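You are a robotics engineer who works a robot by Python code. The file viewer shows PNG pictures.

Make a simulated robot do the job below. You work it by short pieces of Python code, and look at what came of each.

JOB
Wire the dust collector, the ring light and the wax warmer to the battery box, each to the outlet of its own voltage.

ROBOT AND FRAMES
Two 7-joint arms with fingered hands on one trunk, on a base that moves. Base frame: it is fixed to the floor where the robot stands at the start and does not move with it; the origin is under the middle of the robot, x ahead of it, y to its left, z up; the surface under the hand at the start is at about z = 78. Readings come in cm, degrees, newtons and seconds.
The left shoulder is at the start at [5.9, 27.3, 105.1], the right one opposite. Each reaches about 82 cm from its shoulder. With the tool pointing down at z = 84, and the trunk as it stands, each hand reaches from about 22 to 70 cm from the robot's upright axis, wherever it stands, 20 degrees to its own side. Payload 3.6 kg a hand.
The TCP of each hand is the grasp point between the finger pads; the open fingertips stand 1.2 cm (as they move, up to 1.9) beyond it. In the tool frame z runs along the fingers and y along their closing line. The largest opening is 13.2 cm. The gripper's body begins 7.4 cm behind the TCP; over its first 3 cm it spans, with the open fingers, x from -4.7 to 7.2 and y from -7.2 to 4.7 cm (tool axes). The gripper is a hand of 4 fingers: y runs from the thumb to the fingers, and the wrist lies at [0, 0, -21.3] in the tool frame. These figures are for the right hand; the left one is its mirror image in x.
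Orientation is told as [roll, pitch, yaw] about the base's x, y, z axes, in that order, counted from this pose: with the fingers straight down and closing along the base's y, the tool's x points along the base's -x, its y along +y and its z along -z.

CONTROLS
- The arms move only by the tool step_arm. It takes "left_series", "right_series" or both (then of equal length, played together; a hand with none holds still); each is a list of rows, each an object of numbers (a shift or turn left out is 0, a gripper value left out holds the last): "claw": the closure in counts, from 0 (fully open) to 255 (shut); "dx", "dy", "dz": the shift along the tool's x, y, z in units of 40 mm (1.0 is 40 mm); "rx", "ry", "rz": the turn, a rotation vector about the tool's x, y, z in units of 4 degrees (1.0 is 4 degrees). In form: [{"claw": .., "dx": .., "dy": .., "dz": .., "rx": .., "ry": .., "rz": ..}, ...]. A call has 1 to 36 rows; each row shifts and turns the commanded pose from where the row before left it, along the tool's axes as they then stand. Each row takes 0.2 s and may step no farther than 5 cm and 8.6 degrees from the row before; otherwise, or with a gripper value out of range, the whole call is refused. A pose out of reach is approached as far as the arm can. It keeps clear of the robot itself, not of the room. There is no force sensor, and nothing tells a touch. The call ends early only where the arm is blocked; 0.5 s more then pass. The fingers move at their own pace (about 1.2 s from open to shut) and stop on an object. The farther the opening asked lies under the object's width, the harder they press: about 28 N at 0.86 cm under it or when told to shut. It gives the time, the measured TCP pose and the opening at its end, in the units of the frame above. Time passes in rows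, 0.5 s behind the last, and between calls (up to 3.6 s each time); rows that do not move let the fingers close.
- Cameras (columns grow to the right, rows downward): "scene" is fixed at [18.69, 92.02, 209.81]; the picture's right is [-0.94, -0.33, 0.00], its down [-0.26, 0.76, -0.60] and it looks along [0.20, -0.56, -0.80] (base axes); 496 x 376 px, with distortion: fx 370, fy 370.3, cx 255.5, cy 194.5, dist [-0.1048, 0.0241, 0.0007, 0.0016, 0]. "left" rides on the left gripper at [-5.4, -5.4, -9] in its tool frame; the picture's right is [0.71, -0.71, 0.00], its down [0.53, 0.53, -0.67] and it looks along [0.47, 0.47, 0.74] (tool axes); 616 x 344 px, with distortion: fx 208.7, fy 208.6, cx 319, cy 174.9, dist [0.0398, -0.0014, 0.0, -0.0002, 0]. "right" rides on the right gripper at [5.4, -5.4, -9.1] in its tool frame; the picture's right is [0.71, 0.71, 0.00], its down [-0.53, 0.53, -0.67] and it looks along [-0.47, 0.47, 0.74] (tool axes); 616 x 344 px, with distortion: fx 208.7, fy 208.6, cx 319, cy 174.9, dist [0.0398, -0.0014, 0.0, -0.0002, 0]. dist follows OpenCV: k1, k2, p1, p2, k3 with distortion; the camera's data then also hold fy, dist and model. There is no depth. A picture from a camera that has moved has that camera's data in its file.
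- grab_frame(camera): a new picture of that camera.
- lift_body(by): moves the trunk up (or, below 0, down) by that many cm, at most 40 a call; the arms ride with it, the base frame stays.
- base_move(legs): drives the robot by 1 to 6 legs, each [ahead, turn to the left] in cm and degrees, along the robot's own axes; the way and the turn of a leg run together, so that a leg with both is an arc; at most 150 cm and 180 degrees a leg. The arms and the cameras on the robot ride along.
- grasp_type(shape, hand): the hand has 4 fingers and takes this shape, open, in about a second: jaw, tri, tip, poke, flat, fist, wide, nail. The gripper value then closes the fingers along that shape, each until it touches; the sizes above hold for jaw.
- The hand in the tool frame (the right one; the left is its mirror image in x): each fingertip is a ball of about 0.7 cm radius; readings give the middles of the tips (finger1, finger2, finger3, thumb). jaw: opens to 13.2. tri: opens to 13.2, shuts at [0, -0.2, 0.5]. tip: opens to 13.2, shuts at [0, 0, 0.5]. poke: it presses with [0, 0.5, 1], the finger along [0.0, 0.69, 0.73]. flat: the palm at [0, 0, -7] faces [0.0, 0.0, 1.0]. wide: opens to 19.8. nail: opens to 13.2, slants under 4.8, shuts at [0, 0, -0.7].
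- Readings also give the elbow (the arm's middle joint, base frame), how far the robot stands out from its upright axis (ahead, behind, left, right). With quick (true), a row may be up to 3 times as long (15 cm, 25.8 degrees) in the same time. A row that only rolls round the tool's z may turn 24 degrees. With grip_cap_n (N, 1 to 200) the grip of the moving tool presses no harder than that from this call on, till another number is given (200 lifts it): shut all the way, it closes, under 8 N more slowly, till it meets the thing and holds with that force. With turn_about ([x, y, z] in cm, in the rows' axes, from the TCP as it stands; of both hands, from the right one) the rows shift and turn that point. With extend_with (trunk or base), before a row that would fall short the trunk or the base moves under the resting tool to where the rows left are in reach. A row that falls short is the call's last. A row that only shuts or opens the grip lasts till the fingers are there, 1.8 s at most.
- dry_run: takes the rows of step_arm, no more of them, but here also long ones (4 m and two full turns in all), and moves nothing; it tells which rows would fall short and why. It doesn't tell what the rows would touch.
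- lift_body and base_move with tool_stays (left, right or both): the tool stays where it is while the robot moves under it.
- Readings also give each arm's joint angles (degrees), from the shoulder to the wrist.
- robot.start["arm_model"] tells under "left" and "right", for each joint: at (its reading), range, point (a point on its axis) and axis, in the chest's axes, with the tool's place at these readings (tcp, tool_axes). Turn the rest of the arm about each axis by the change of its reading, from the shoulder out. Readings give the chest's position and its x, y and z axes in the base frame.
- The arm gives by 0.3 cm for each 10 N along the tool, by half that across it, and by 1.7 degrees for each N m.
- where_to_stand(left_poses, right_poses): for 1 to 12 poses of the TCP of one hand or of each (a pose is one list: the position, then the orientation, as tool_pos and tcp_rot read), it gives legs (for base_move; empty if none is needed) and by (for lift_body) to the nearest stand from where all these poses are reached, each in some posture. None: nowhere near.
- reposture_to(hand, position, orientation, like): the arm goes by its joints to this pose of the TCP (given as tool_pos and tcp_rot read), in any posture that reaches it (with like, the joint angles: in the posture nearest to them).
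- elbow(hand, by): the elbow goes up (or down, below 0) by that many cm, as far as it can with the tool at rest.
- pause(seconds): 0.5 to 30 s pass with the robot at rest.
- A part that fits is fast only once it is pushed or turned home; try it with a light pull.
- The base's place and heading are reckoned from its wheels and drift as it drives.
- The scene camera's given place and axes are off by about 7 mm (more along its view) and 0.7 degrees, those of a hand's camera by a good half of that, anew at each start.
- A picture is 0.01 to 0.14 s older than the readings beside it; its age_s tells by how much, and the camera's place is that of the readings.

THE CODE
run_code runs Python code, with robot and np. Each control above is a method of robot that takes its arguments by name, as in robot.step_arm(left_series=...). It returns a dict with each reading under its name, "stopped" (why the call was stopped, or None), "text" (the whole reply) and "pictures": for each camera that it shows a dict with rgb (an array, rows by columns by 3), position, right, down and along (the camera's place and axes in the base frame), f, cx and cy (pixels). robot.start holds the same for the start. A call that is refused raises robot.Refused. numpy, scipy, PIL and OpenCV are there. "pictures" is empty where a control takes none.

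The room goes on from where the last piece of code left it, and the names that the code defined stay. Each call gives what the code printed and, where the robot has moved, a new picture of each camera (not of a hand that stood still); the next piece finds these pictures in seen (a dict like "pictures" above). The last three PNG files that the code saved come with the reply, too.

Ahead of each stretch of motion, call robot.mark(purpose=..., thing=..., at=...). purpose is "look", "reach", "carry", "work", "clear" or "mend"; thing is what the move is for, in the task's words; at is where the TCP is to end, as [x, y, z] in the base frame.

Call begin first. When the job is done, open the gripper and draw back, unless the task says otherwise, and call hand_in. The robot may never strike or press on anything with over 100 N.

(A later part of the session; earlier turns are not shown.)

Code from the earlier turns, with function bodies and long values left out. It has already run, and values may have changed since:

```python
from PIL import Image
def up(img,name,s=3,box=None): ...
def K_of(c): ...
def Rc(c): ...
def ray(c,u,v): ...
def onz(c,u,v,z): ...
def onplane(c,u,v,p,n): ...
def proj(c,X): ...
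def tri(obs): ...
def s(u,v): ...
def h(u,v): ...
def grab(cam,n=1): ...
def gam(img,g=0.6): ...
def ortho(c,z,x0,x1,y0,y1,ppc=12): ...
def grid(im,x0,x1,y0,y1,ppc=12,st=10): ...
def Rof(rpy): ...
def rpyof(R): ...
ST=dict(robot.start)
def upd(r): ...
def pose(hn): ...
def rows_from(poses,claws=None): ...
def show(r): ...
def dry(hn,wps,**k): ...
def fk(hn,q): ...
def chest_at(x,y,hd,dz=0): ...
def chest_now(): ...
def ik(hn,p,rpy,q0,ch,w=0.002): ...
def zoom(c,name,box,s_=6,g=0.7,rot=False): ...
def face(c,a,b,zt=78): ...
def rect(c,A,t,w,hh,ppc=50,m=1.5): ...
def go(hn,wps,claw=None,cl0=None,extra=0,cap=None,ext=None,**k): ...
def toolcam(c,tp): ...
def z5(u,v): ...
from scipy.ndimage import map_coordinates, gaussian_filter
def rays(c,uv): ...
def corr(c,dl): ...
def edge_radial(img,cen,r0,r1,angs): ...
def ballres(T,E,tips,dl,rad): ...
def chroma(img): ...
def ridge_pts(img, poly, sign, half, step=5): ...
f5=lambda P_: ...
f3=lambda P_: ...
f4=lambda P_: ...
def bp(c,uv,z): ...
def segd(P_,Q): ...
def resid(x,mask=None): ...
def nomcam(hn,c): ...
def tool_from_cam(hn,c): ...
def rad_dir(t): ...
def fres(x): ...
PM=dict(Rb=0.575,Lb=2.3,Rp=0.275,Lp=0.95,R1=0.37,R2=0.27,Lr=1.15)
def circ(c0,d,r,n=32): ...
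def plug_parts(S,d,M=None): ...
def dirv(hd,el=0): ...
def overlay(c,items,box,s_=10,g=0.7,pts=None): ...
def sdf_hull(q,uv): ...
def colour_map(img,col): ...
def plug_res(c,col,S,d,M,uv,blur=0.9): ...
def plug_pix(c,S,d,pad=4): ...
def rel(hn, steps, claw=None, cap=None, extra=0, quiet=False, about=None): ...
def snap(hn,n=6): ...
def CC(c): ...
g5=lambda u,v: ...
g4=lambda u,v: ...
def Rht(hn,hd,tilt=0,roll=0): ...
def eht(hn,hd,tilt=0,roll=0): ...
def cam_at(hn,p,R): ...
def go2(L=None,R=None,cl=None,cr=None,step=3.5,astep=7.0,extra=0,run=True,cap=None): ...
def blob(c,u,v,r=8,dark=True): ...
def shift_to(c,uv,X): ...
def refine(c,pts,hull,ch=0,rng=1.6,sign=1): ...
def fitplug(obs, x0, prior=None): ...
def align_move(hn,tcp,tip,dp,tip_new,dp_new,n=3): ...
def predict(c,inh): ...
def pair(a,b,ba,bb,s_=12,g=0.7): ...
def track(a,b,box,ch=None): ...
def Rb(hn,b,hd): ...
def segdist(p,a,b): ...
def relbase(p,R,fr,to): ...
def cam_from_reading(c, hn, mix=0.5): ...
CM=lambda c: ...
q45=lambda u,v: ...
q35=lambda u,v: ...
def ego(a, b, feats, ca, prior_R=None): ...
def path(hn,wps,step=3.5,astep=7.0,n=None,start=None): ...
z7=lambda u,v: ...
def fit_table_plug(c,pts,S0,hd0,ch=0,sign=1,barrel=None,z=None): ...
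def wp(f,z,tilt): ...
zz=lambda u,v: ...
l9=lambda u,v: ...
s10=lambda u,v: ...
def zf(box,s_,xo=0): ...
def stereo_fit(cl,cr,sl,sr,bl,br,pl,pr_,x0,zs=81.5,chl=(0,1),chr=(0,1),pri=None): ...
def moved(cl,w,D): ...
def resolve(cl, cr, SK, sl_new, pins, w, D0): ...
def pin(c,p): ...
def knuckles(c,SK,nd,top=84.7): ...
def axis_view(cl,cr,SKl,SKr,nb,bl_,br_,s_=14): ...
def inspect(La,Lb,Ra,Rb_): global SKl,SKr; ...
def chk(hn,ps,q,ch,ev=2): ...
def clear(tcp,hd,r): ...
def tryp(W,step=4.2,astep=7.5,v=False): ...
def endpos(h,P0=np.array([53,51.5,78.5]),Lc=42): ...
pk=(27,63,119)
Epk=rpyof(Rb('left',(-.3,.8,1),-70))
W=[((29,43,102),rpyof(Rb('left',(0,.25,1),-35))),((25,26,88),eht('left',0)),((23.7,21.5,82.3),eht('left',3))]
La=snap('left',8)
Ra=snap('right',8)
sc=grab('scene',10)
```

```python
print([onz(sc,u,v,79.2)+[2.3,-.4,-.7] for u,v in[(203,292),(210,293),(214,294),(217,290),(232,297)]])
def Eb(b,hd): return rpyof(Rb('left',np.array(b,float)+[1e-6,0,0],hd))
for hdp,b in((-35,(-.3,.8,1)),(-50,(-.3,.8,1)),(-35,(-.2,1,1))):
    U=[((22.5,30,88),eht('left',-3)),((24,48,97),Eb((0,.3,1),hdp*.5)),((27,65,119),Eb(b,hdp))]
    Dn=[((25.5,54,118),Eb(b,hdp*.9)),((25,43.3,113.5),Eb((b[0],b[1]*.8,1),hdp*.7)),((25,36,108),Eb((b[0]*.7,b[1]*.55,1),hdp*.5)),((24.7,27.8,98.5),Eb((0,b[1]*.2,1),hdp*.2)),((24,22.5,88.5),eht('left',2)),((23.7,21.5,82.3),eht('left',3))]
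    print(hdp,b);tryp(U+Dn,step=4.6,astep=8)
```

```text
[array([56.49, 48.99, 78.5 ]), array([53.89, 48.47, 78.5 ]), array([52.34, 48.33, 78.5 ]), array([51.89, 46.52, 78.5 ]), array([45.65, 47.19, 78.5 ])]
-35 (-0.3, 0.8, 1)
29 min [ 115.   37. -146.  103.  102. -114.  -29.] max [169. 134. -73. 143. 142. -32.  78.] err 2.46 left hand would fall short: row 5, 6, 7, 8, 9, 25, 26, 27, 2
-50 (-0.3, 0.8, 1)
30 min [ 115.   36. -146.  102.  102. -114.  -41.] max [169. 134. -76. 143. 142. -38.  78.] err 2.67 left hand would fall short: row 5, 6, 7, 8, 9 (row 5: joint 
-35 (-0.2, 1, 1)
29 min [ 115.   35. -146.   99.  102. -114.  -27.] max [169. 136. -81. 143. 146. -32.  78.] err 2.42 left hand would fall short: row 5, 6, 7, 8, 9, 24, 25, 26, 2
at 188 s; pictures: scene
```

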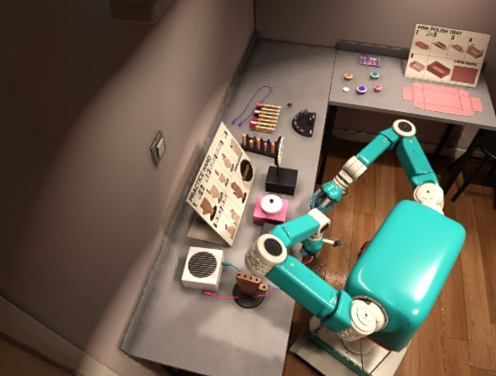

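```python
for hdp,b in((-50,(-.3,.8,1)),(-60,(-.3,.7,1))):
  for mid in([((24,32,85),eht('left',-3)),((26,47,88),eht('left',-20)),((31,60,100),Eb((0,.15,1),hdp*.8))],[((24,32,86),eht('left',-3)),((26.5,47,92),eht('left',-20)),((30,58,104),Eb((0,.2,1),hdp*.8))]):
    U=mid+[((27,65,119),Eb(b,hdp))]
    Dn=[((25.5,54,118),Eb(b,hdp*.9)),((25,43.3,113.5),Eb((b[0],b[1]*.8,1),hdp*.7)),((25,36,108),Eb((b[0]*.7,b[1]*.55,1),hdp*.5)),((24.7,27.8,98.5),Eb((0,b[1]*.2,1),hdp*.2)),((24,22.5,88.5),eht('left',2)),((23.7,21.5,82.3),eht('left',3))]
    print(hdp,b);tryp(U+Dn,step=4.6,astep=8)
```

```text
-50 (-0.3, 0.8, 1)
31 min [ 113.   37. -146.   99.  101. -114.  -47.] max [161. 128. -70. 143. 144. -30.  78.] err 2.22 left hand would fall short: row 5, 6, 7, 8, 9, 10, 11, 12, 1
-50 (-0.3, 0.8, 1)
31 min [ 114.   37. -146.  102.  102. -114.  -44.] max [169. 128. -71. 143. 143. -44.  78.] err 1.13 left hand would fall short: row 5, 6, 7 (row 5: joint 3, 4 a
-60 (-0.3, 0.7, 1)
31 min [ 108.   37. -146.  100.   99. -114.  -57.] max [161. 128. -63. 143. 143. -30.  79.] err 2.22 left hand would fall short: row 5, 6, 7, 8, 9, 10, 11, 12, 1
-60 (-0.3, 0.7, 1)
31 min [ 110.   37. -146.  102.   99. -114.  -55.] max [169. 128. -65. 143. 143. -45.  79.] err 1.12 left hand would fall short: row 5, 6, 7, 8 (row 5: joint 3,
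at 188 s; pictures: scene
```

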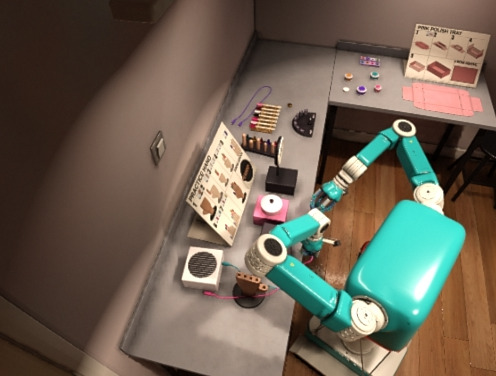

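```python
for hdp,b in((-50,(-.3,.8,1)),(-60,(-.3,.7,1))):
    U=[((24.8,30,91),eht('left',-3)),((28.5,48,99),eht('left',-28)),((27,65,119),Eb(b,hdp))]
    Dn=[((25.5,54,118),Eb(b,hdp*.9)),((25,43.3,113.5),Eb((b[0],b[1]*.8,1),hdp*.7)),((25,36,108),Eb((b[0]*.7,b[1]*.55,1),hdp*.5)),((24.7,27.8,98.5),Eb((0,b[1]*.2,1),hdp*.2)),((24,22.5,88.5),eht('left',2)),((23.7,21.5,82.3),eht('left',3))]
    print(hdp,b);tryp(U+Dn,step=4.6,astep=8)
    print(robot.dry_run(left_series=rows_from(path('left',U+Dn,step=4.6,astep=8)))['text'][:300])
```

```text
-50 (-0.3, 0.8, 1)
30 min [ 114.   37.  -98.  100.  102. -114.  -46.] max [142. 128. -71. 138. 143. -63.  78.] err 0.0 every row is in reach left fingertips at the last pose, as n
every row is in reach
left fingertips at the last pose, as now bent (base frame): [[23.6, 21.2, 82.0], [24.4, 20.9, 81.7], [24.3, 22.1, 81.8], [23.4, 21.8, 81.9]]
-60 (-0.3, 0.7, 1)
30 min [ 109.   37.  -98.  100.   99. -114.  -57.] max [142. 128. -63. 138. 143. -63.  79.] err 0.0 every row is in reach left fingertips at the last pose, as n
every row is in reach
left fingertips at the last pose, as now bent (base frame): [[23.6, 21.3, 82.0], [24.4, 20.9, 81.7], [24.3, 22.1, 81.8], [23.4, 21.8, 81.9]]
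at 188 s; pictures: scene
```

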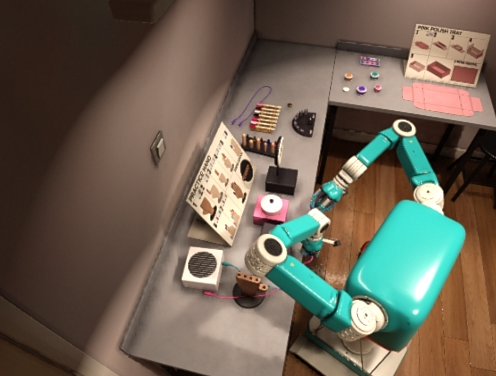

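```python
hdp,b=-50,(-.3,.8,1)
U=[((24.8,30,91),eht('left',-3)),((28.5,48,99),eht('left',-28)),((27,65,119),Eb(b,hdp))]
robot.mark(purpose='mend',thing='pink cable: draw its free end clear of the dust collector',at=[27,65,119])
r=go2(L=U,step=3.2)
sc=grab('scene',4);L7_=snap('left',3)
Image.fromarray(grid(ortho(sc,79.1,15,80,10,85,12),15,80,10,85,12)).save('o.png')
```

```text
stopped None t 192.2
left [27.08, 65.02, 118.76] [37.6, 16.5, -179.6] w 1.05 q [136.6, 128.2, -70.5, 98.9, 140.2, -114.8, -46.1] el [9.45, 82.24, 109.25]
right [25.83, 6.77, 90.97] [35.3, -29.9, -7.0] w 0.87 q [79.2, 68.1, -62.2, 134.9, 79.4, -48.3, -21.9] el [0.79, -29.11, 105.52]
at 192 s; pictures: scene, left, o.png
```

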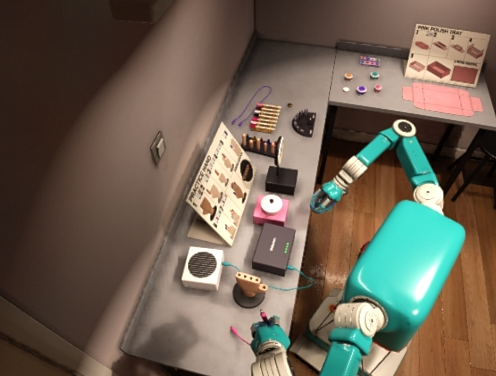

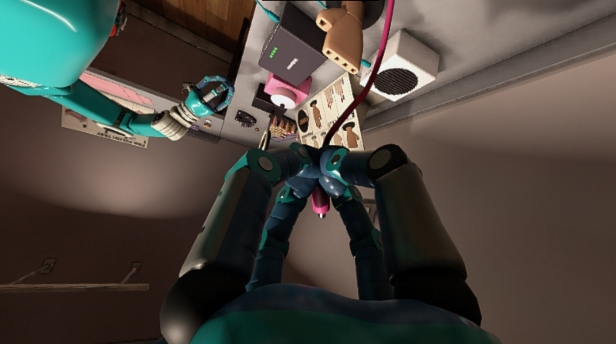

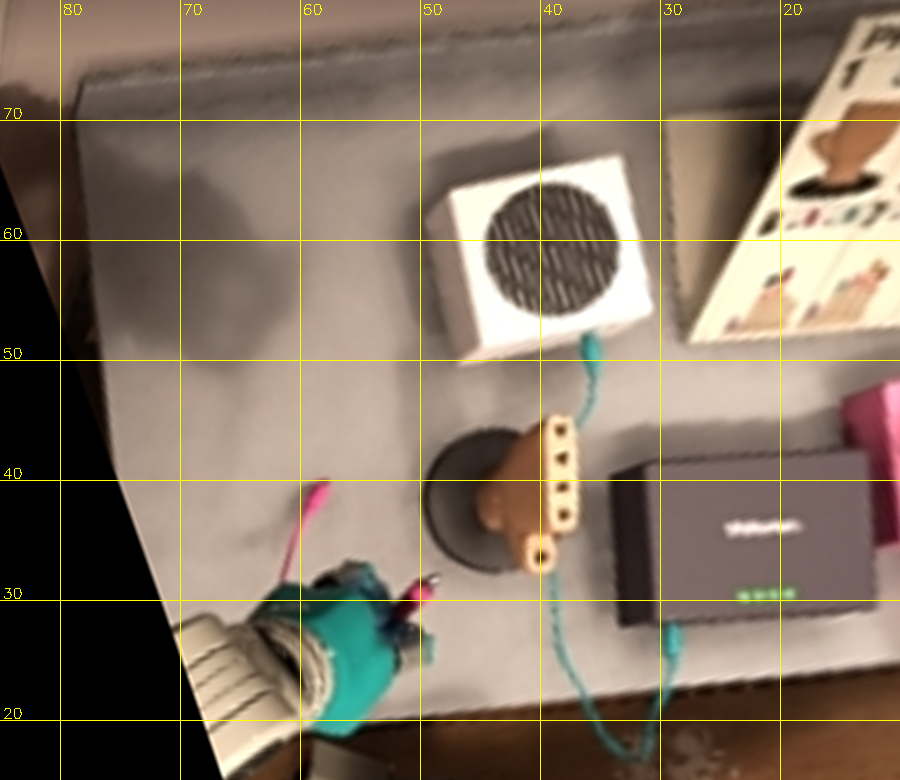

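```python
Dn=[((25,54,118),Eb(b,hdp*.9)),((24,44.5,113.5),Eb((b[0],b[1]*.8,1),hdp*.7)),((24.5,37.5,108),Eb((b[0]*.7,b[1]*.55,1),hdp*.5)),((24.7,29,98.5),Eb((0,b[1]*.2,1),hdp*.2)),((24,23.3,88.5),eht('left',2)),((23.7,21.5,82.3),eht('left',3))]
tryp(Dn,step=3)
robot.mark(purpose='carry',thing='pink cable plug to the battery box 24 V outlet',at=[23.7,21.5,82.3])
r=go2(L=Dn[:3],step=2.8)
sc=grab('scene',4)
Image.fromarray(grid(ortho(sc,79.1,15,80,10,85,12),15,80,10,85,12)).save('o.png')
```

```text
24 min [ 113.   37.  -97.  100.  101. -114.  -47.] max [139. 129. -71. 138. 144. -64.  78.] err 0.0 every row is in reach left fingertips at the last pose, as n
stopped None t 197.4
left [24.54, 37.4, 107.9] [25.9, 2.2, -159.2] w 1.05 q [132.4, 95.1, -72.9, 137.9, 130.1, -77.3, 26.3] el [21.26, 73.75, 120.09]
right [25.84, 6.76, 90.96] [35.3, -29.9, -7.0] w 0.87 q [79.0, 68.0, -62.4, 134.8, 79.1, -48.2, -21.9] el [0.84, -29.09, 105.47]
at 197 s; pictures: scene, left, o.png
```

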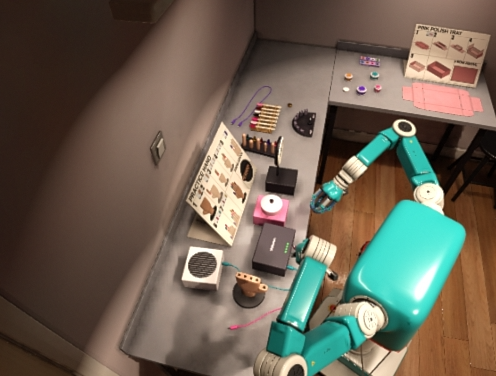

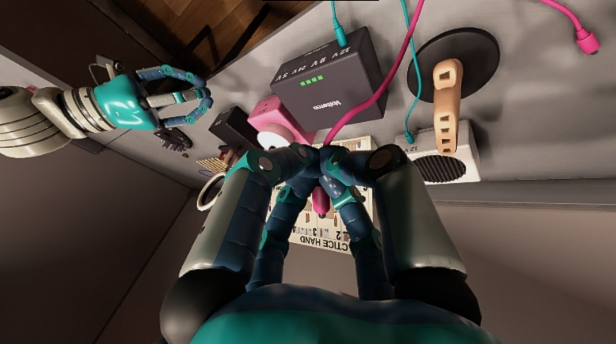

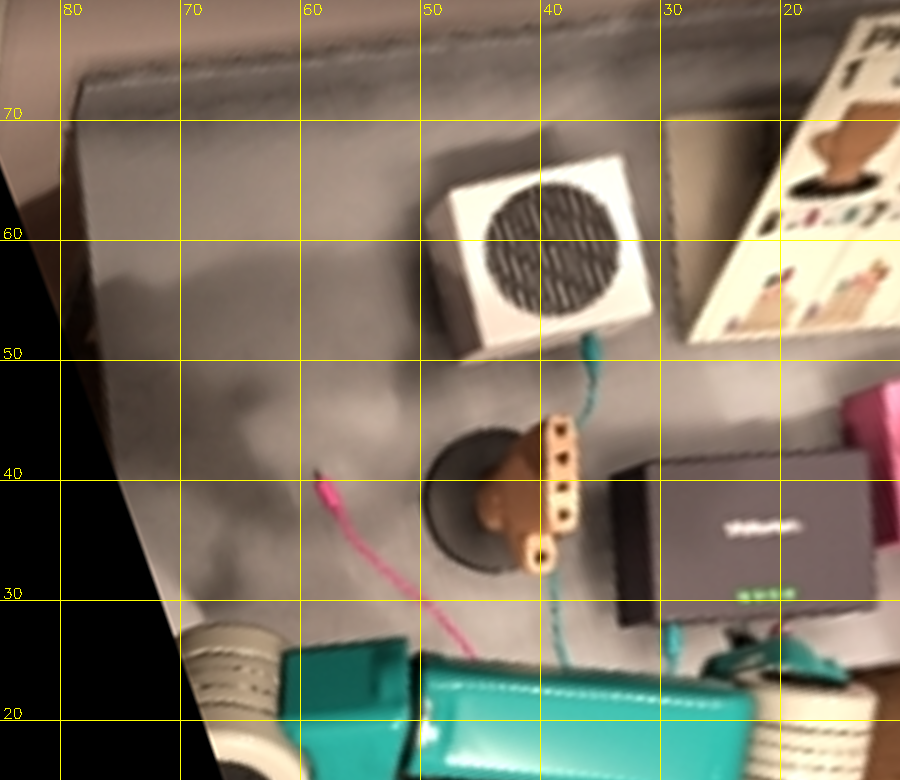

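```python
W=[((24.2,27,98.5),Eb((0,b[1]*.2,1),hdp*.2)),((23.5,21.8,88.5),eht('left',2)),((23.9,21.5,82.3),eht('left',3))]
r=go2(L=W,step=3.0)
La=snap('left',10);Ra=snap('right',10);sc=grab('scene',4)
Image.fromarray(pair(La,Ra,(295,180,345,240),(355,70,415,130),12,.5)).save('l.png')
Image.fromarray(grid(ortho(sc,79.1,15,80,10,85,8),15,80,10,85,8)).save('o.png')
```

```text
stopped None t 204.0
left [23.85, 21.44, 82.38] [0.1, -0.2, -132.4] w 1.05 q [119.3, 36.5, -102.2, 120.5, 105.2, -58.4, 76.1] el [33.05, 45.01, 118.18]
right [25.86, 6.77, 90.97] [35.3, -29.9, -6.9] w 0.87 q [79.1, 68.0, -62.3, 134.8, 79.2, -48.2, -21.9] el [0.9, -29.22, 105.68]
at 204 s; pictures: scene, left, l.png, o.png
```

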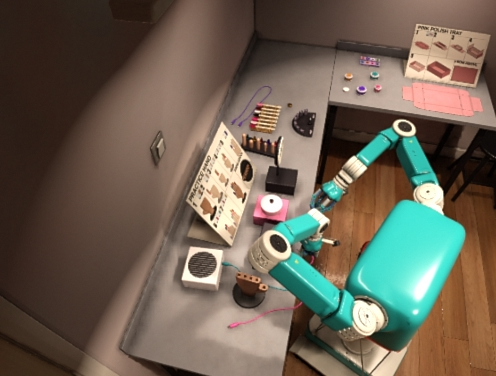

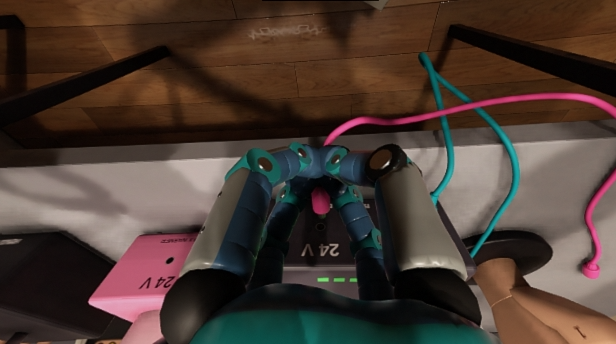

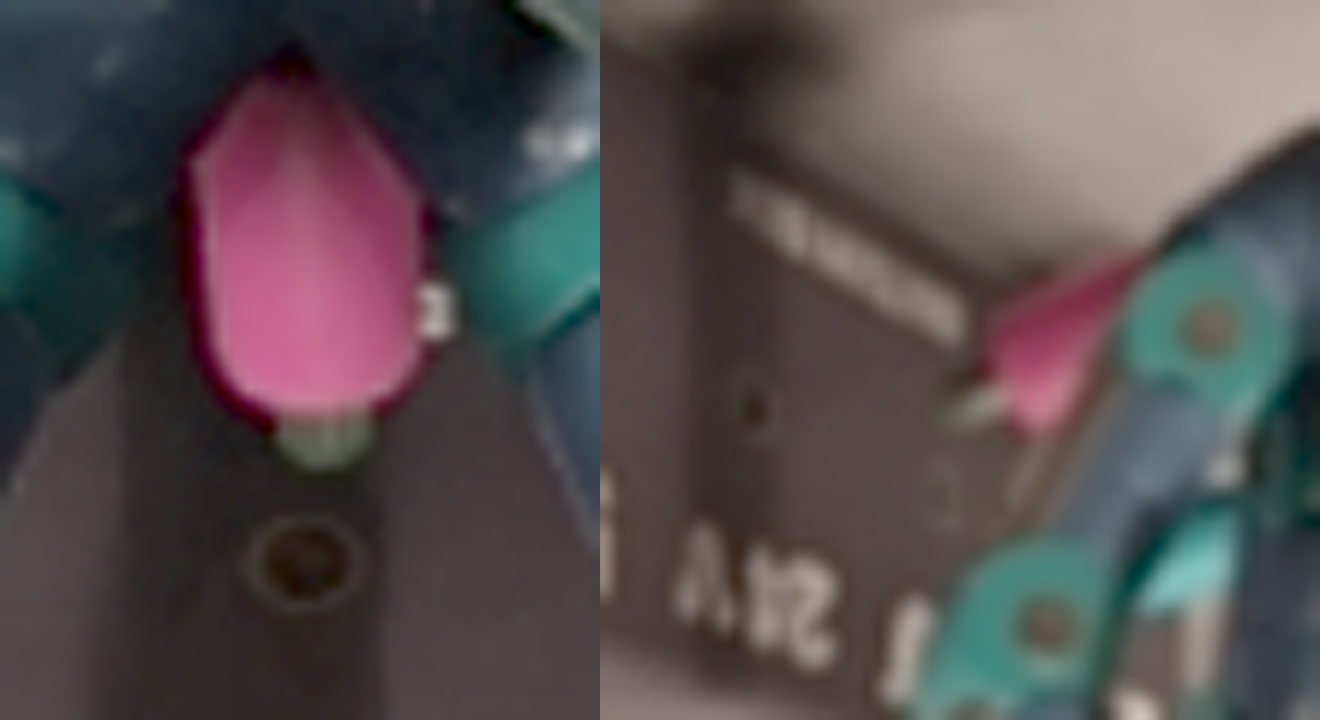

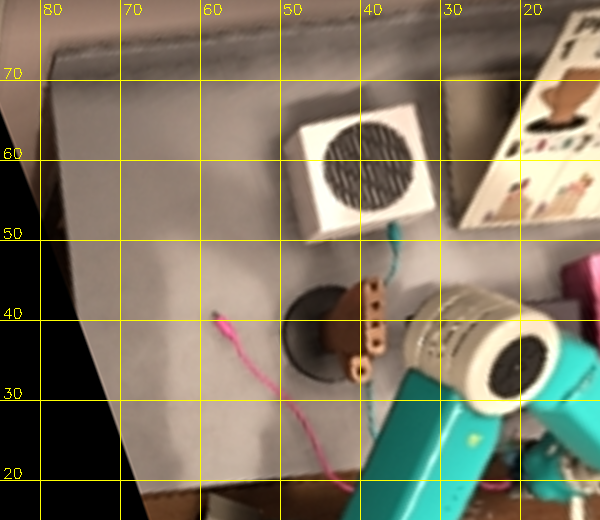

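```python
cl_,cr_=CM(La),CM(Ra);ZL=zf((295,180,345,240),12);ZR=zf((355,70,415,130),12,600)
sl=ZL([(305,561)])[0];sr=ZR([(754,410)])[0]
bl=ZL([(193,190),(200,270),(210,350),(424,220),(424,290),(418,365),(260,408),(320,416),(385,400)]);pl=ZL([(276,430),(322,469),(370,432)])
br=ZR([(1020,305),(1070,275),(1120,250),(986,345),(1003,400),(1030,432)]);pr_=ZR([(947,416),(975,390),(985,418)])
LUM=(.3,.59,.11)
SK,x,inh,cr2=stereo_fit(cl_,cr_,sl,sr,bl,br,pl,pr_,[25.6,21.6,81.6,5,0],chl=(LUM,-1),chr=None)
Image.fromarray(np.hstack([overlay(cl_,[(x[:3],dirv(x[3],x[4]))],(295,180,345,240),12,.5,pts=[SK]),overlay(cr2,[(x[:3],dirv(x[3],x[4]))],(355,70,415,130),12,.5,pts=[SK])])).save('l.png')
print(cl_['tcp'][0],'tip',x[:3]+3.1*dirv(x[3],x[4]))
# face direction from the top edge of the battery
zoom(La,'r.png',(260,200,400,300),8,.5)
```

```text
plain triangulation (array([30.77, 21.86, 81.72]), [0.2, 0.2])
socket [30.73 21.86 81.5 ] other cam shift [-0.17 -0.06 -0.36]
[25.66 21.53 81.68  6.94  7.75] [0.03 0.05 0.09 1.39 2.87] [ 0.7  1.6  1.1  2.1  6.2  0.9  0.  -0.1  0.8  0.1  0.8  0.5  0.2 -0.1  0.6  0.7 -2.  -0.4 -2.8 -3.2 -0.5]
in hand (array([1.28, 1.29, 0.76]), array([ 0.75,  0.65, -0.14]))
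[23.85 21.45 82.45] tip [28.71 21.9  82.1 ]
at 204 s; pictures: l.png, r.png
```

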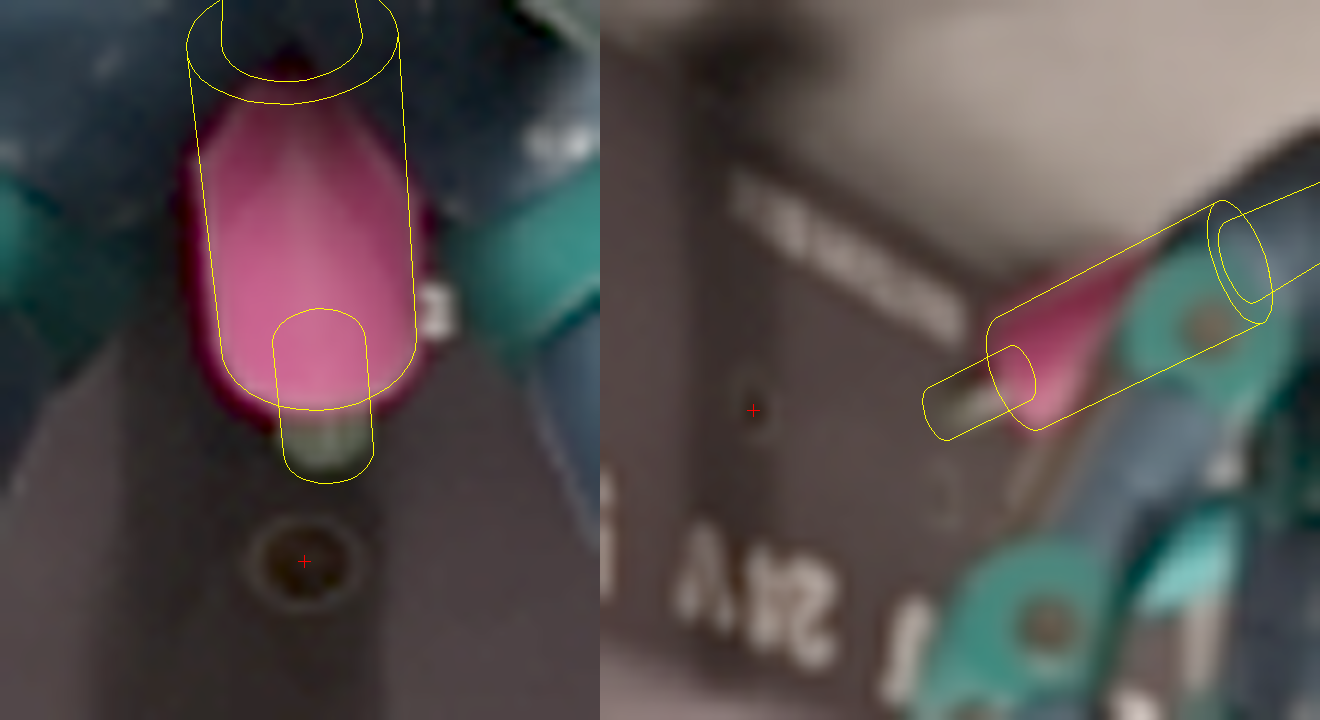

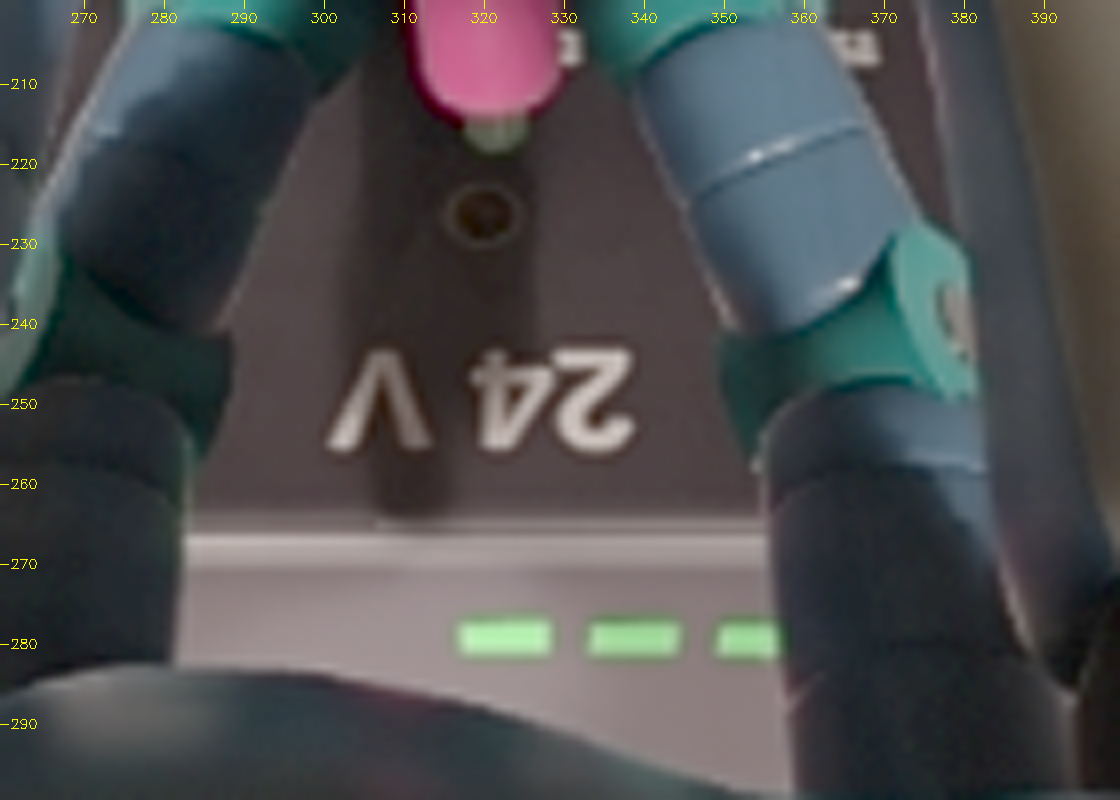

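```python
_pp=plug_parts
def plug_parts(S,d,M=None):
    M=M or PM;o=_pp(S,d,M);rp=M['Rp'];c0=S+d*(M['Lb']+M['Lp']-rp)
    o[2]=np.vstack([circ(S+d*M['Lb'],d,rp)]+[circ(c0+d*rp*np.sin(a),d,rp*np.cos(a)+1e-4) for a in np.radians([0,25,50,70,88])]);return o
def edge(c,pts,hull,ch,sign,rng=1.3):
    # half-height edge along the outward normal
    f=c['rgb'].astype(float)@np.array(ch,float);out=[]
    for p in np.array(pts,float):
        g=np.array([sdf_hull(hull,(p+e)[None])[0]-sdf_hull(hull,(p-e)[None])[0] for e in np.eye(2)*0.7]);n=g/np.linalg.norm(g)
        w=np.arange(-rng,rng,0.05);pr=map_coordinates(gaussian_filter(f,.4),[p[1]+w*n[1],p[0]+w*n[0]],order=3)
        out.append(p+n*w[np.argmax(sign*np.gradient(pr))])
    return np.array(out)
print(tri([(cl_,*ZL([(323,423)])[0]),(cr2,*ZR([(970,405)])[0])]))
hl=proj(cl_,plug_parts(x[:3],dirv(x[3],x[4]))[0]);hr=proj(cr2,plug_parts(x[:3],dirv(x[3],x[4]))[0])
bl=edge(cl_,ZL([(193,200),(197,240),(202,280),(206,320),(424,220),(424,250),(422,280),(260,408),(320,416),(385,400)]),hl,(1,.5,.3),-1)
b1=edge(cr2,ZR([(1020,303),(1045,289),(1070,275),(1095,262),(1120,250)]),hr,(0,1,0),1)
b2=edge(cr2,ZR([(986,345),(1015,420),(1035,432)]),hr,(1,0,0),-1)
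xx,sd,fu=fitplug([(cl_,0,bl,.3),(cr2,0,b1,.2),(cr2,0,b2,.5),(cl_,2,pl,.4),(cr2,2,pr_,.5)],x);print(xx,sd,np.round(fu,1),'tip',xx[:3]+3.1*dirv(xx[3],xx[4]))
Image.fromarray(np.hstack([overlay(cl_,[(xx[:3],dirv(xx[3],xx[4]))],(295,180,345,240),12,.5,pts=[SK]),overlay(cr2,[(xx[:3],dirv(xx[3],xx[4]))],(355,70,415,130),12,.5,pts=[SK,np.array([SK,SK-6*dirv(3)])])])).save('l.png')
Z=zf((260,200,400,300),8);a_,b_=[onz(cl_,*p,84.6) for p in Z([(190,535),(760,535)])];print('face normal',np.degrees(np.arctan2(*(b_-a_)[1::-1]))-90,a_,b_)
```

```text
(array([28.37, 21.84, 82.14]), [0.02, 0.02])
[25.56 21.52 81.7   6.88 10.25] [0.02 0.03 0.04 1.03 1.48] [ 0.7  1.1  1.8  0.6  2.7  2.2  3.1 -0.2  0.   1.   0.6 -1.  -0.3  0.5  0.4  0.4  0.1 -1.   0.7 -0.4  0.  -0.2 -1.5 -3. ] tip [28.59 21.88 82.25]
face normal 2.8549642062686047 [31.21 19.26 84.6 ] [30.96 24.32 84.6 ]
at 204 s; pictures: l.png
```

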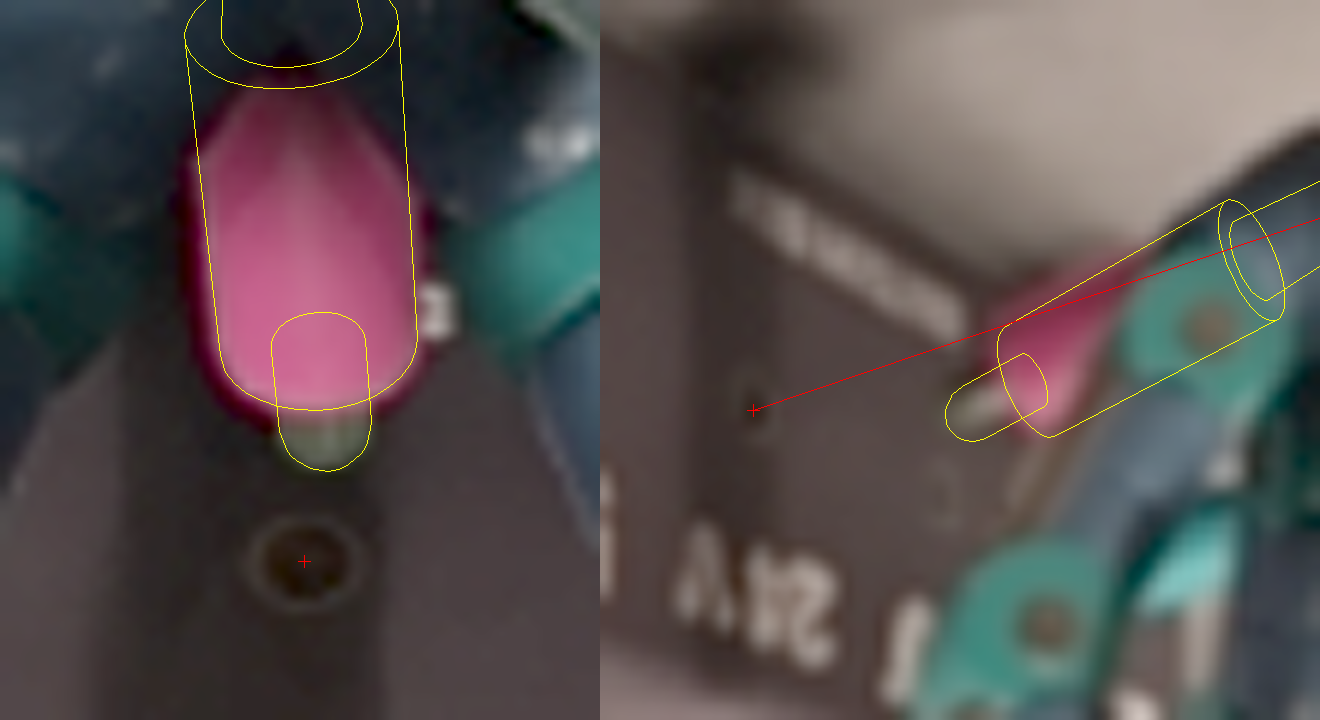

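```python
nd=dirv(2.9);dp=dirv(6.9,9);tip=np.array([28.62,21.87,82.21])
p0,R0=cl_['tcp'];inh=(R0.T@(tip-3.1*dp-p0),R0.T@dp);print(inh)
st=align_move('left',p0,tip,dp,SK-0.35*nd,dirv(4.9,5),3)
robot.mark(purpose='work',thing='pink plug into the battery box 24 V outlet',at=[float(v) for v in p0+sum(s[0] for s in st)])
r=rel('left',st)
Lb=snap('left',10);Rb1=snap('right',10)
c=CM(Lb);S_,d_=predict(c,inh);print(c['tcp'][0],S_+3.1*d_,d_);knuckles(c,SK,nd)
Image.fromarray(np.hstack([overlay(c,[(S_,d_)],(295,180,345,240),12,.5,pts=[SK]),overlay(dict(cr2,rgb=Rb1['rgb']),[(S_,d_)],(355,70,415,130),12,.5,pts=[SK])])).save('l.png')
Image.fromarray(pair(Lb,Rb1,(300,195,340,235),(355,85,395,125),16,.5)).save('r.png')
```

```text
(array([1.21, 1.25, 0.72]), array([ 0.75,  0.64, -0.16]))
move [ 1.78  0.13 -0.38] [-0.17  4.   -1.97]
stopped None t 204.9 left [25.78, 21.71, 82.14] [-2.7, -3.0, -134.1] w 1.05 [[-0.34, 0.06, 0.1], [0.0, 0.87, 0.42], [0.85, 0.04, 0.3], [-0.04, -0.6, 0.29]]
[25.77 21.66 82.14] [30.53 21.93 81.58] [0.99 0.09 0.09]
knuckle: to face 2.13, over top 0.45
knuckle: to face 1.93, over top 0.44
at 205 s; pictures: scene, left, l.png, r.png
```

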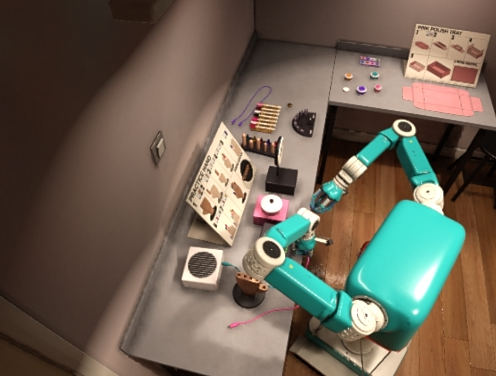

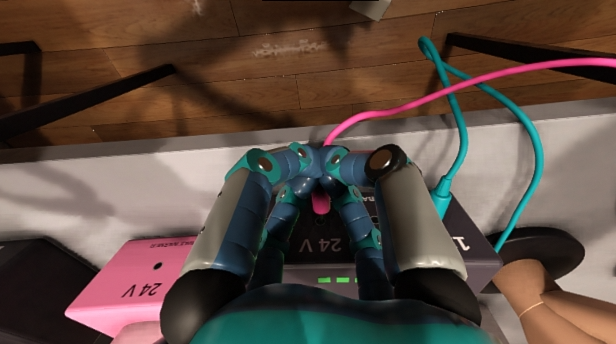

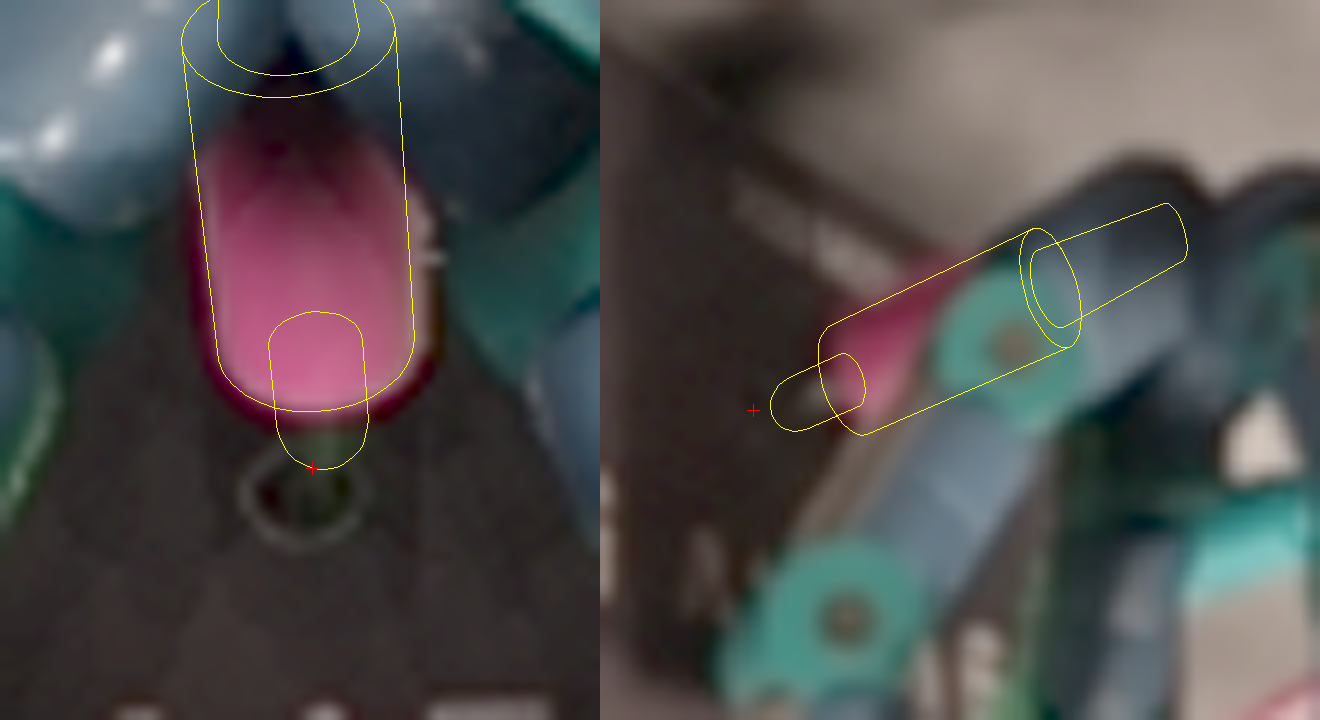

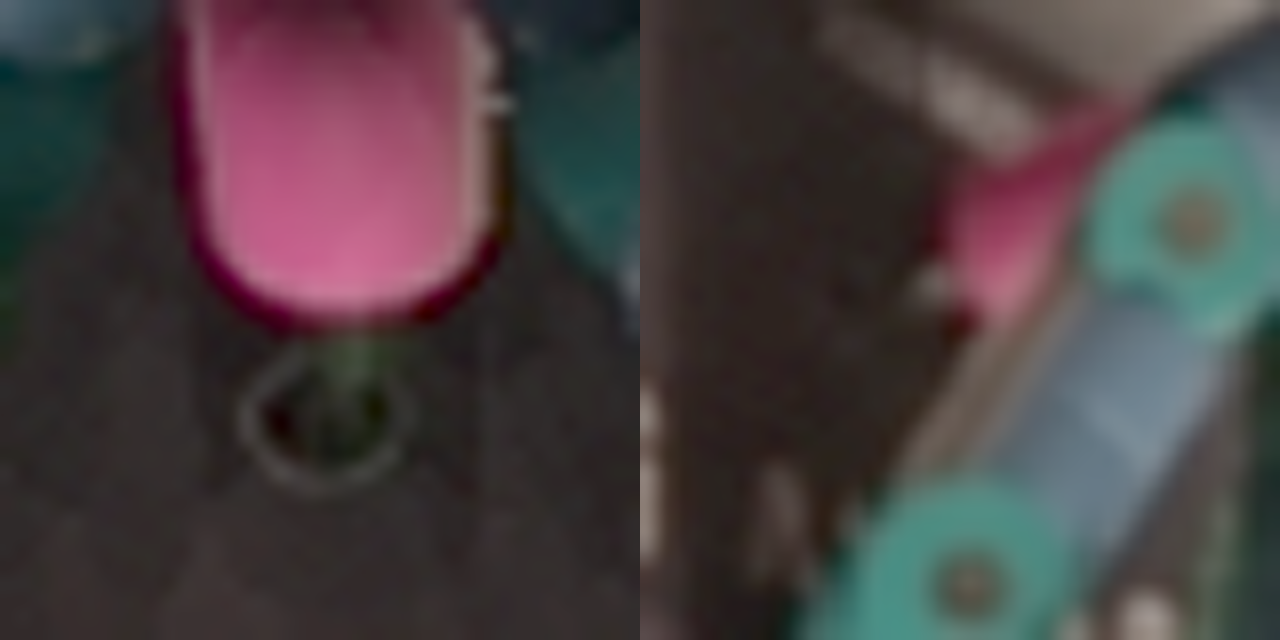

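```python
lt=np.cross([0,0,1],nd)
r=rel('left',[(-0.13*lt+0.1*nd,),(0.25*nd,),(0.25*nd,)])
Lc=snap('left',10);Rc1=snap('right',10)
c=CM(Lc);S_,d_=predict(c,inh);print(c['tcp'][0],S_+3.1*d_,d_)
Image.fromarray(pair(Lc,Rc1,(300,195,340,235),(355,85,395,125),16,.5)).save('r.png')
print('label',track(Lb,Lc,(300,236,345,256)),'box',track(Rb1,Rc1,(338,102,358,122)),'pin',pin(Rb1,(389,98.5)),pin(Rc1,(387,99)))
```

```text
stopped None t 205.8 left [26.17, 21.56, 82.07] [-2.7, -3.0, -134.0] w 1.05 [[-0.34, 0.06, 0.1], [0.0, 0.87, 0.42], [0.85, 0.04, 0.3], [-0.04, -0.6, 0.29]]
[26.15 21.55 82.16] [30.91 21.82 81.59] [0.99 0.09 0.09]
label (array([ 2.35, -3.48]), 0.06) box (array([-0.21, -0.12]), 0.02) pin [389.23  98.45] [384.42  99.06]
at 206 s; pictures: scene, left, r.png
```

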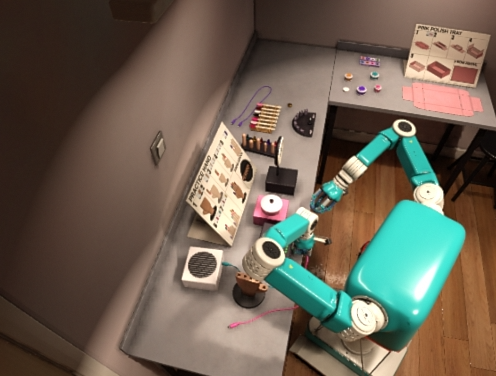

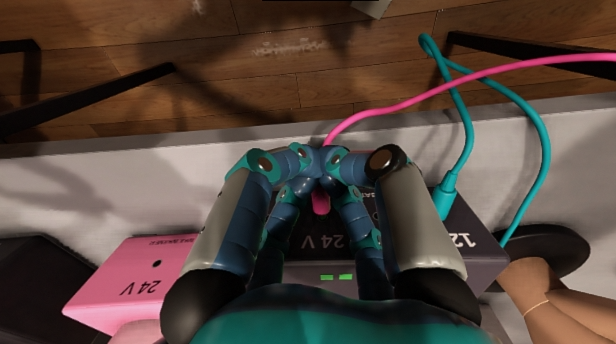

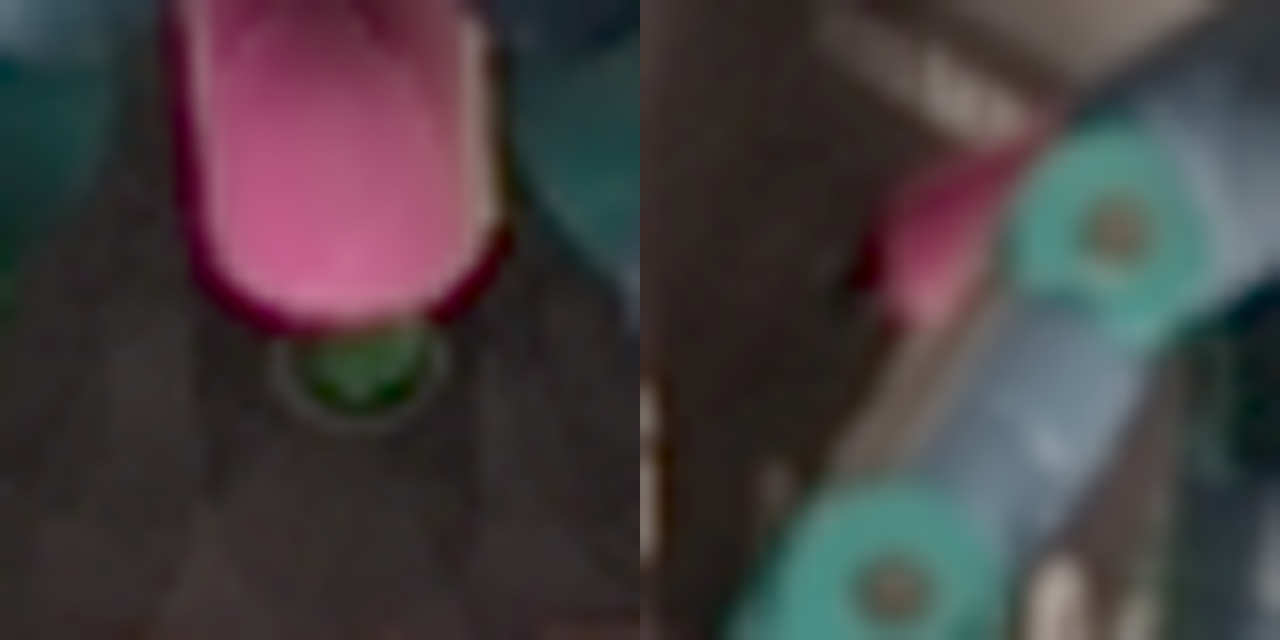

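```python
def hand_pts(hn,p,R,rt=1.0):
    # rough spheres of a nearly shut hand: (centre, radius)
    sx=-1 if hn=='left' else 1;o=[]
    for t in([1,0,0],[0,1,0],[-1,0,0],[0,-1,0]):
        t=np.array(t,float)
        for rr,zz,ra in((rt,.4,.7),(2.3,-1,.9),(3.85+(rt-1)*.4,-3.2,1.1),(3.6,-5.3,1.1),(3.3,-7.5,1.4)): o.append((p+R@(t*rr+[0,0,zz]),ra))
    for zz,ra in((-11,4.6),(-15,4.2),(-21.3,4.8)): o.append((p+R@np.array([0,0,zz]),ra))
    o.append((p+R@np.array([6.2*sx,-6.2,-10.2]),1.8));return o
def hh(a,b): return min((round(np.linalg.norm(p-q)-r1-r2,2),i,j) for i,(p,r1) in enumerate(a) for j,(q,r2) in enumerate(b))
pl_,Rl_=pose('left');HL=hand_pts('left',pl_+0.9*nd,Rl_)
print('earlier',hh(hand_pts('left',np.array([26.67,29.7,82.5]),Rht('left',5)),hand_pts('right',np.array([36.5,21.9,86.4]),Rht('right',42,15))))
for P_,b_,hd in(((39.5,18.3,86.4),(-.15,-.3,1),25),((39,18.3,86.4),(-.15,-.3,1),35),((38.5,18,86.4),(-.15,-.3,1),35)):
    R_=Rb('right',b_,hd);c=cam_at('right',P_,R_);print(P_,hd,hh(HL,hand_pts('right',np.array(P_),R_)),c['position'],proj(c,SK),ik('right',P_,rpyof(R_),np.array(ST['right_joint angles']),chest_now()))
EB=rpyof(Rb('right',(-.15,-.3,1),32))
WR=[((33,10,91.5),rpyof(Rb('right',(-.35,-.45,1),40))),((39,17.3,89.3),EB),((39,18.3,86.9),EB)]
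print([hh(HL,hand_pts('right',p,R))[0] for p,R in path('right',WR)],[round(min(np.hypot(*(q[:2]-[44,8]))-4.3-ra if q[2]-ra<90 else 9 for q,ra in hand_pts('right',p,R)),1) for p,R in path('right',WR)])
go2(R=WR,cr=240,run=False)
```

```text
earlier (np.float64(3.61), 21, 20)
(39.5, 18.3, 86.4) 25 (np.float64(2.68), 20, 4) [31.41 12.77 93.07] [[448.77 -19.54]] (array([ 95.9 ,  21.96, -70.57,  76.9 ,  93.83, -74.37, -15.49]), 0.0, array([ 17.52,  -9.58, 105.18]))
(39, 18.3, 86.4) 35 (np.float64(2.42), 20, 4) [31.59 11.64 92.84] [[453.21  22.68]] (array([ 95.85,  22.62, -70.75,  78.57,  93.75, -74.16, -24.43]), 0.0, array([ 17.41,  -9.92, 105.25]))
(38.5, 18, 86.4) 35 (np.float64(2.09), 9, 2) [31.09 11.34 92.84] [[446.04  35.46]] (array([ 95.67,  23.7 , -70.91,  80.46,  93.74, -73.96, -23.6 ]), 0.0, array([ 17.22, -10.49, 105.32]))
[np.float64(8.28), np.float64(7.58), np.float64(6.16), np.float64(5.12), np.float64(4.69), np.float64(3.59), np.float64(2.8), np.float64(2.47), np.float64(2.38)] [9, 9, np.float64(8.9), 9, np.float64(4.4), np.float64(3.3), np.float64(3.2), np.float64(2.9), np.float64(3.1)]
8 DRY: every row is in reach
right fingertips at the last pose, as now bent (base frame): [[37.9, 18.8, 86.1], [39.3, 19.6, 86.4], [40.1, 18.3, 86.3], [38.9, 17.5, 85.9]]
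at 208 s; pictures: scene
```

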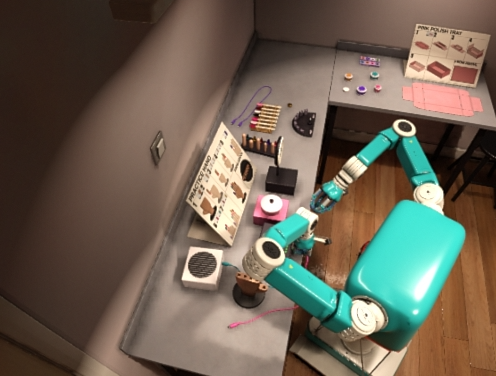

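```python
for P_,b_,hd in(((38.5,18,86.4),(-.25,-.3,1),42),((38.5,18,86.4),(-.3,-.35,1),42),((38.8,18,86.5),(-.35,-.4,1),40)):
    R_=Rb('right',b_,hd);c=cam_at('right',P_,R_);print(P_,hd,hh(HL,hand_pts('right',np.array(P_),R_)),c['position'],proj(c,SK),min(q[2]-ra for q,ra in hand_pts('right',np.array(P_),R_)),[round(q[2]-ra,1) for q,ra in hand_pts('right',np.array(P_),R_)[15:18]])
print(min(q[2]-ra for q,ra in hand_pts('right',np.array([36.5,21.9,86.4]),Rht('right',42,15))))
```

```text
(38.5, 18, 86.4) 42 (np.float64(1.54), 21, 20) [31.03 10.74 92.07] [[465.43  53.6 ]] 85.03615032514944 [np.float64(85.0), np.float64(85.8), np.float64(87.2)]
(38.5, 18, 86.4) 42 (np.float64(1.51), 21, 20) [30.79 10.52 91.44] [[470.13  50.1 ]] 85.00506197343881 [np.float64(85.0), np.float64(85.6), np.float64(86.9)]
(38.8, 18, 86.5) 40 (np.float64(1.73), 21, 20) [30.71 10.54 90.94] [[480.79  34.17]] 85.06799066804643 [np.float64(85.1), np.float64(85.6), np.float64(86.8)]
85.13061696759216
at 208 s; pictures: none, as the robot has not moved
```

```python
EB=rpyof(Rb('right',(-.22,-.3,1),42))
WR=[((33.3,9.8,91.5),rpyof(Rb('right',(-.38,-.45,1),44))),((38.8,16.8,89.3),EB),((38.8,17.9,86.8),EB)]
print([hh(HL,hand_pts('right',p,R))[0] for p,R in path('right',WR)])
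robot.mark(purpose='reach',thing='battery box (steady it)',at=[38.8,17.9,86.3])
r=go2(R=WR,cr=240,step=3)
if r and not r['stopped']:
    r=rel('right',[((0,0,-.6),),((0,0,-.55),)])
Ld=snap('left',8);Rd=snap('right',8);print(track(Lc,Ld,(300,233,345,253)),CM(Rd)['tcp'][0],proj(CM(Rd),SK))
zoom(Rd,'r.png',(410,10,530,110),9,.5)
```

```text
[np.float64(8.28), np.float64(7.56), np.float64(6.16), np.float64(5.19), np.float64(4.63), np.float64(3.67), np.float64(2.67), np.float64(2.08), np.float64(2.02)]
stopped None t 210.5
left [26.17, 21.64, 82.05] [-2.7, -3.0, -134.1] w 1.05 q [115.5, 39.4, -101.2, 116.0, 108.9, -60.3, 65.5] el [34.26, 46.68, 116.56]
right [38.83, 17.91, 86.69] [17.5, -10.7, -4.7] w 0.84 q [98.2, 25.7, -73.9, 83.9, 93.1, -69.7, -27.9] el [17.14, -11.24, 106.42]
stopped None t 211.4 right [38.89, 18.02, 86.28] [17.0, -11.2, -4.6] w 0.89 [[0.9, 0.02, 0.39], [0.06, 1.03, 0.58], [-1.02, -0.03, 0.5], [0.0, -0.73, 0.34]]
(array([-0.22, -0.13]), 0.01) [38.87 17.94 86.38] [[466.81  41.87]]
at 212 s; pictures: scene, right, r.png
```

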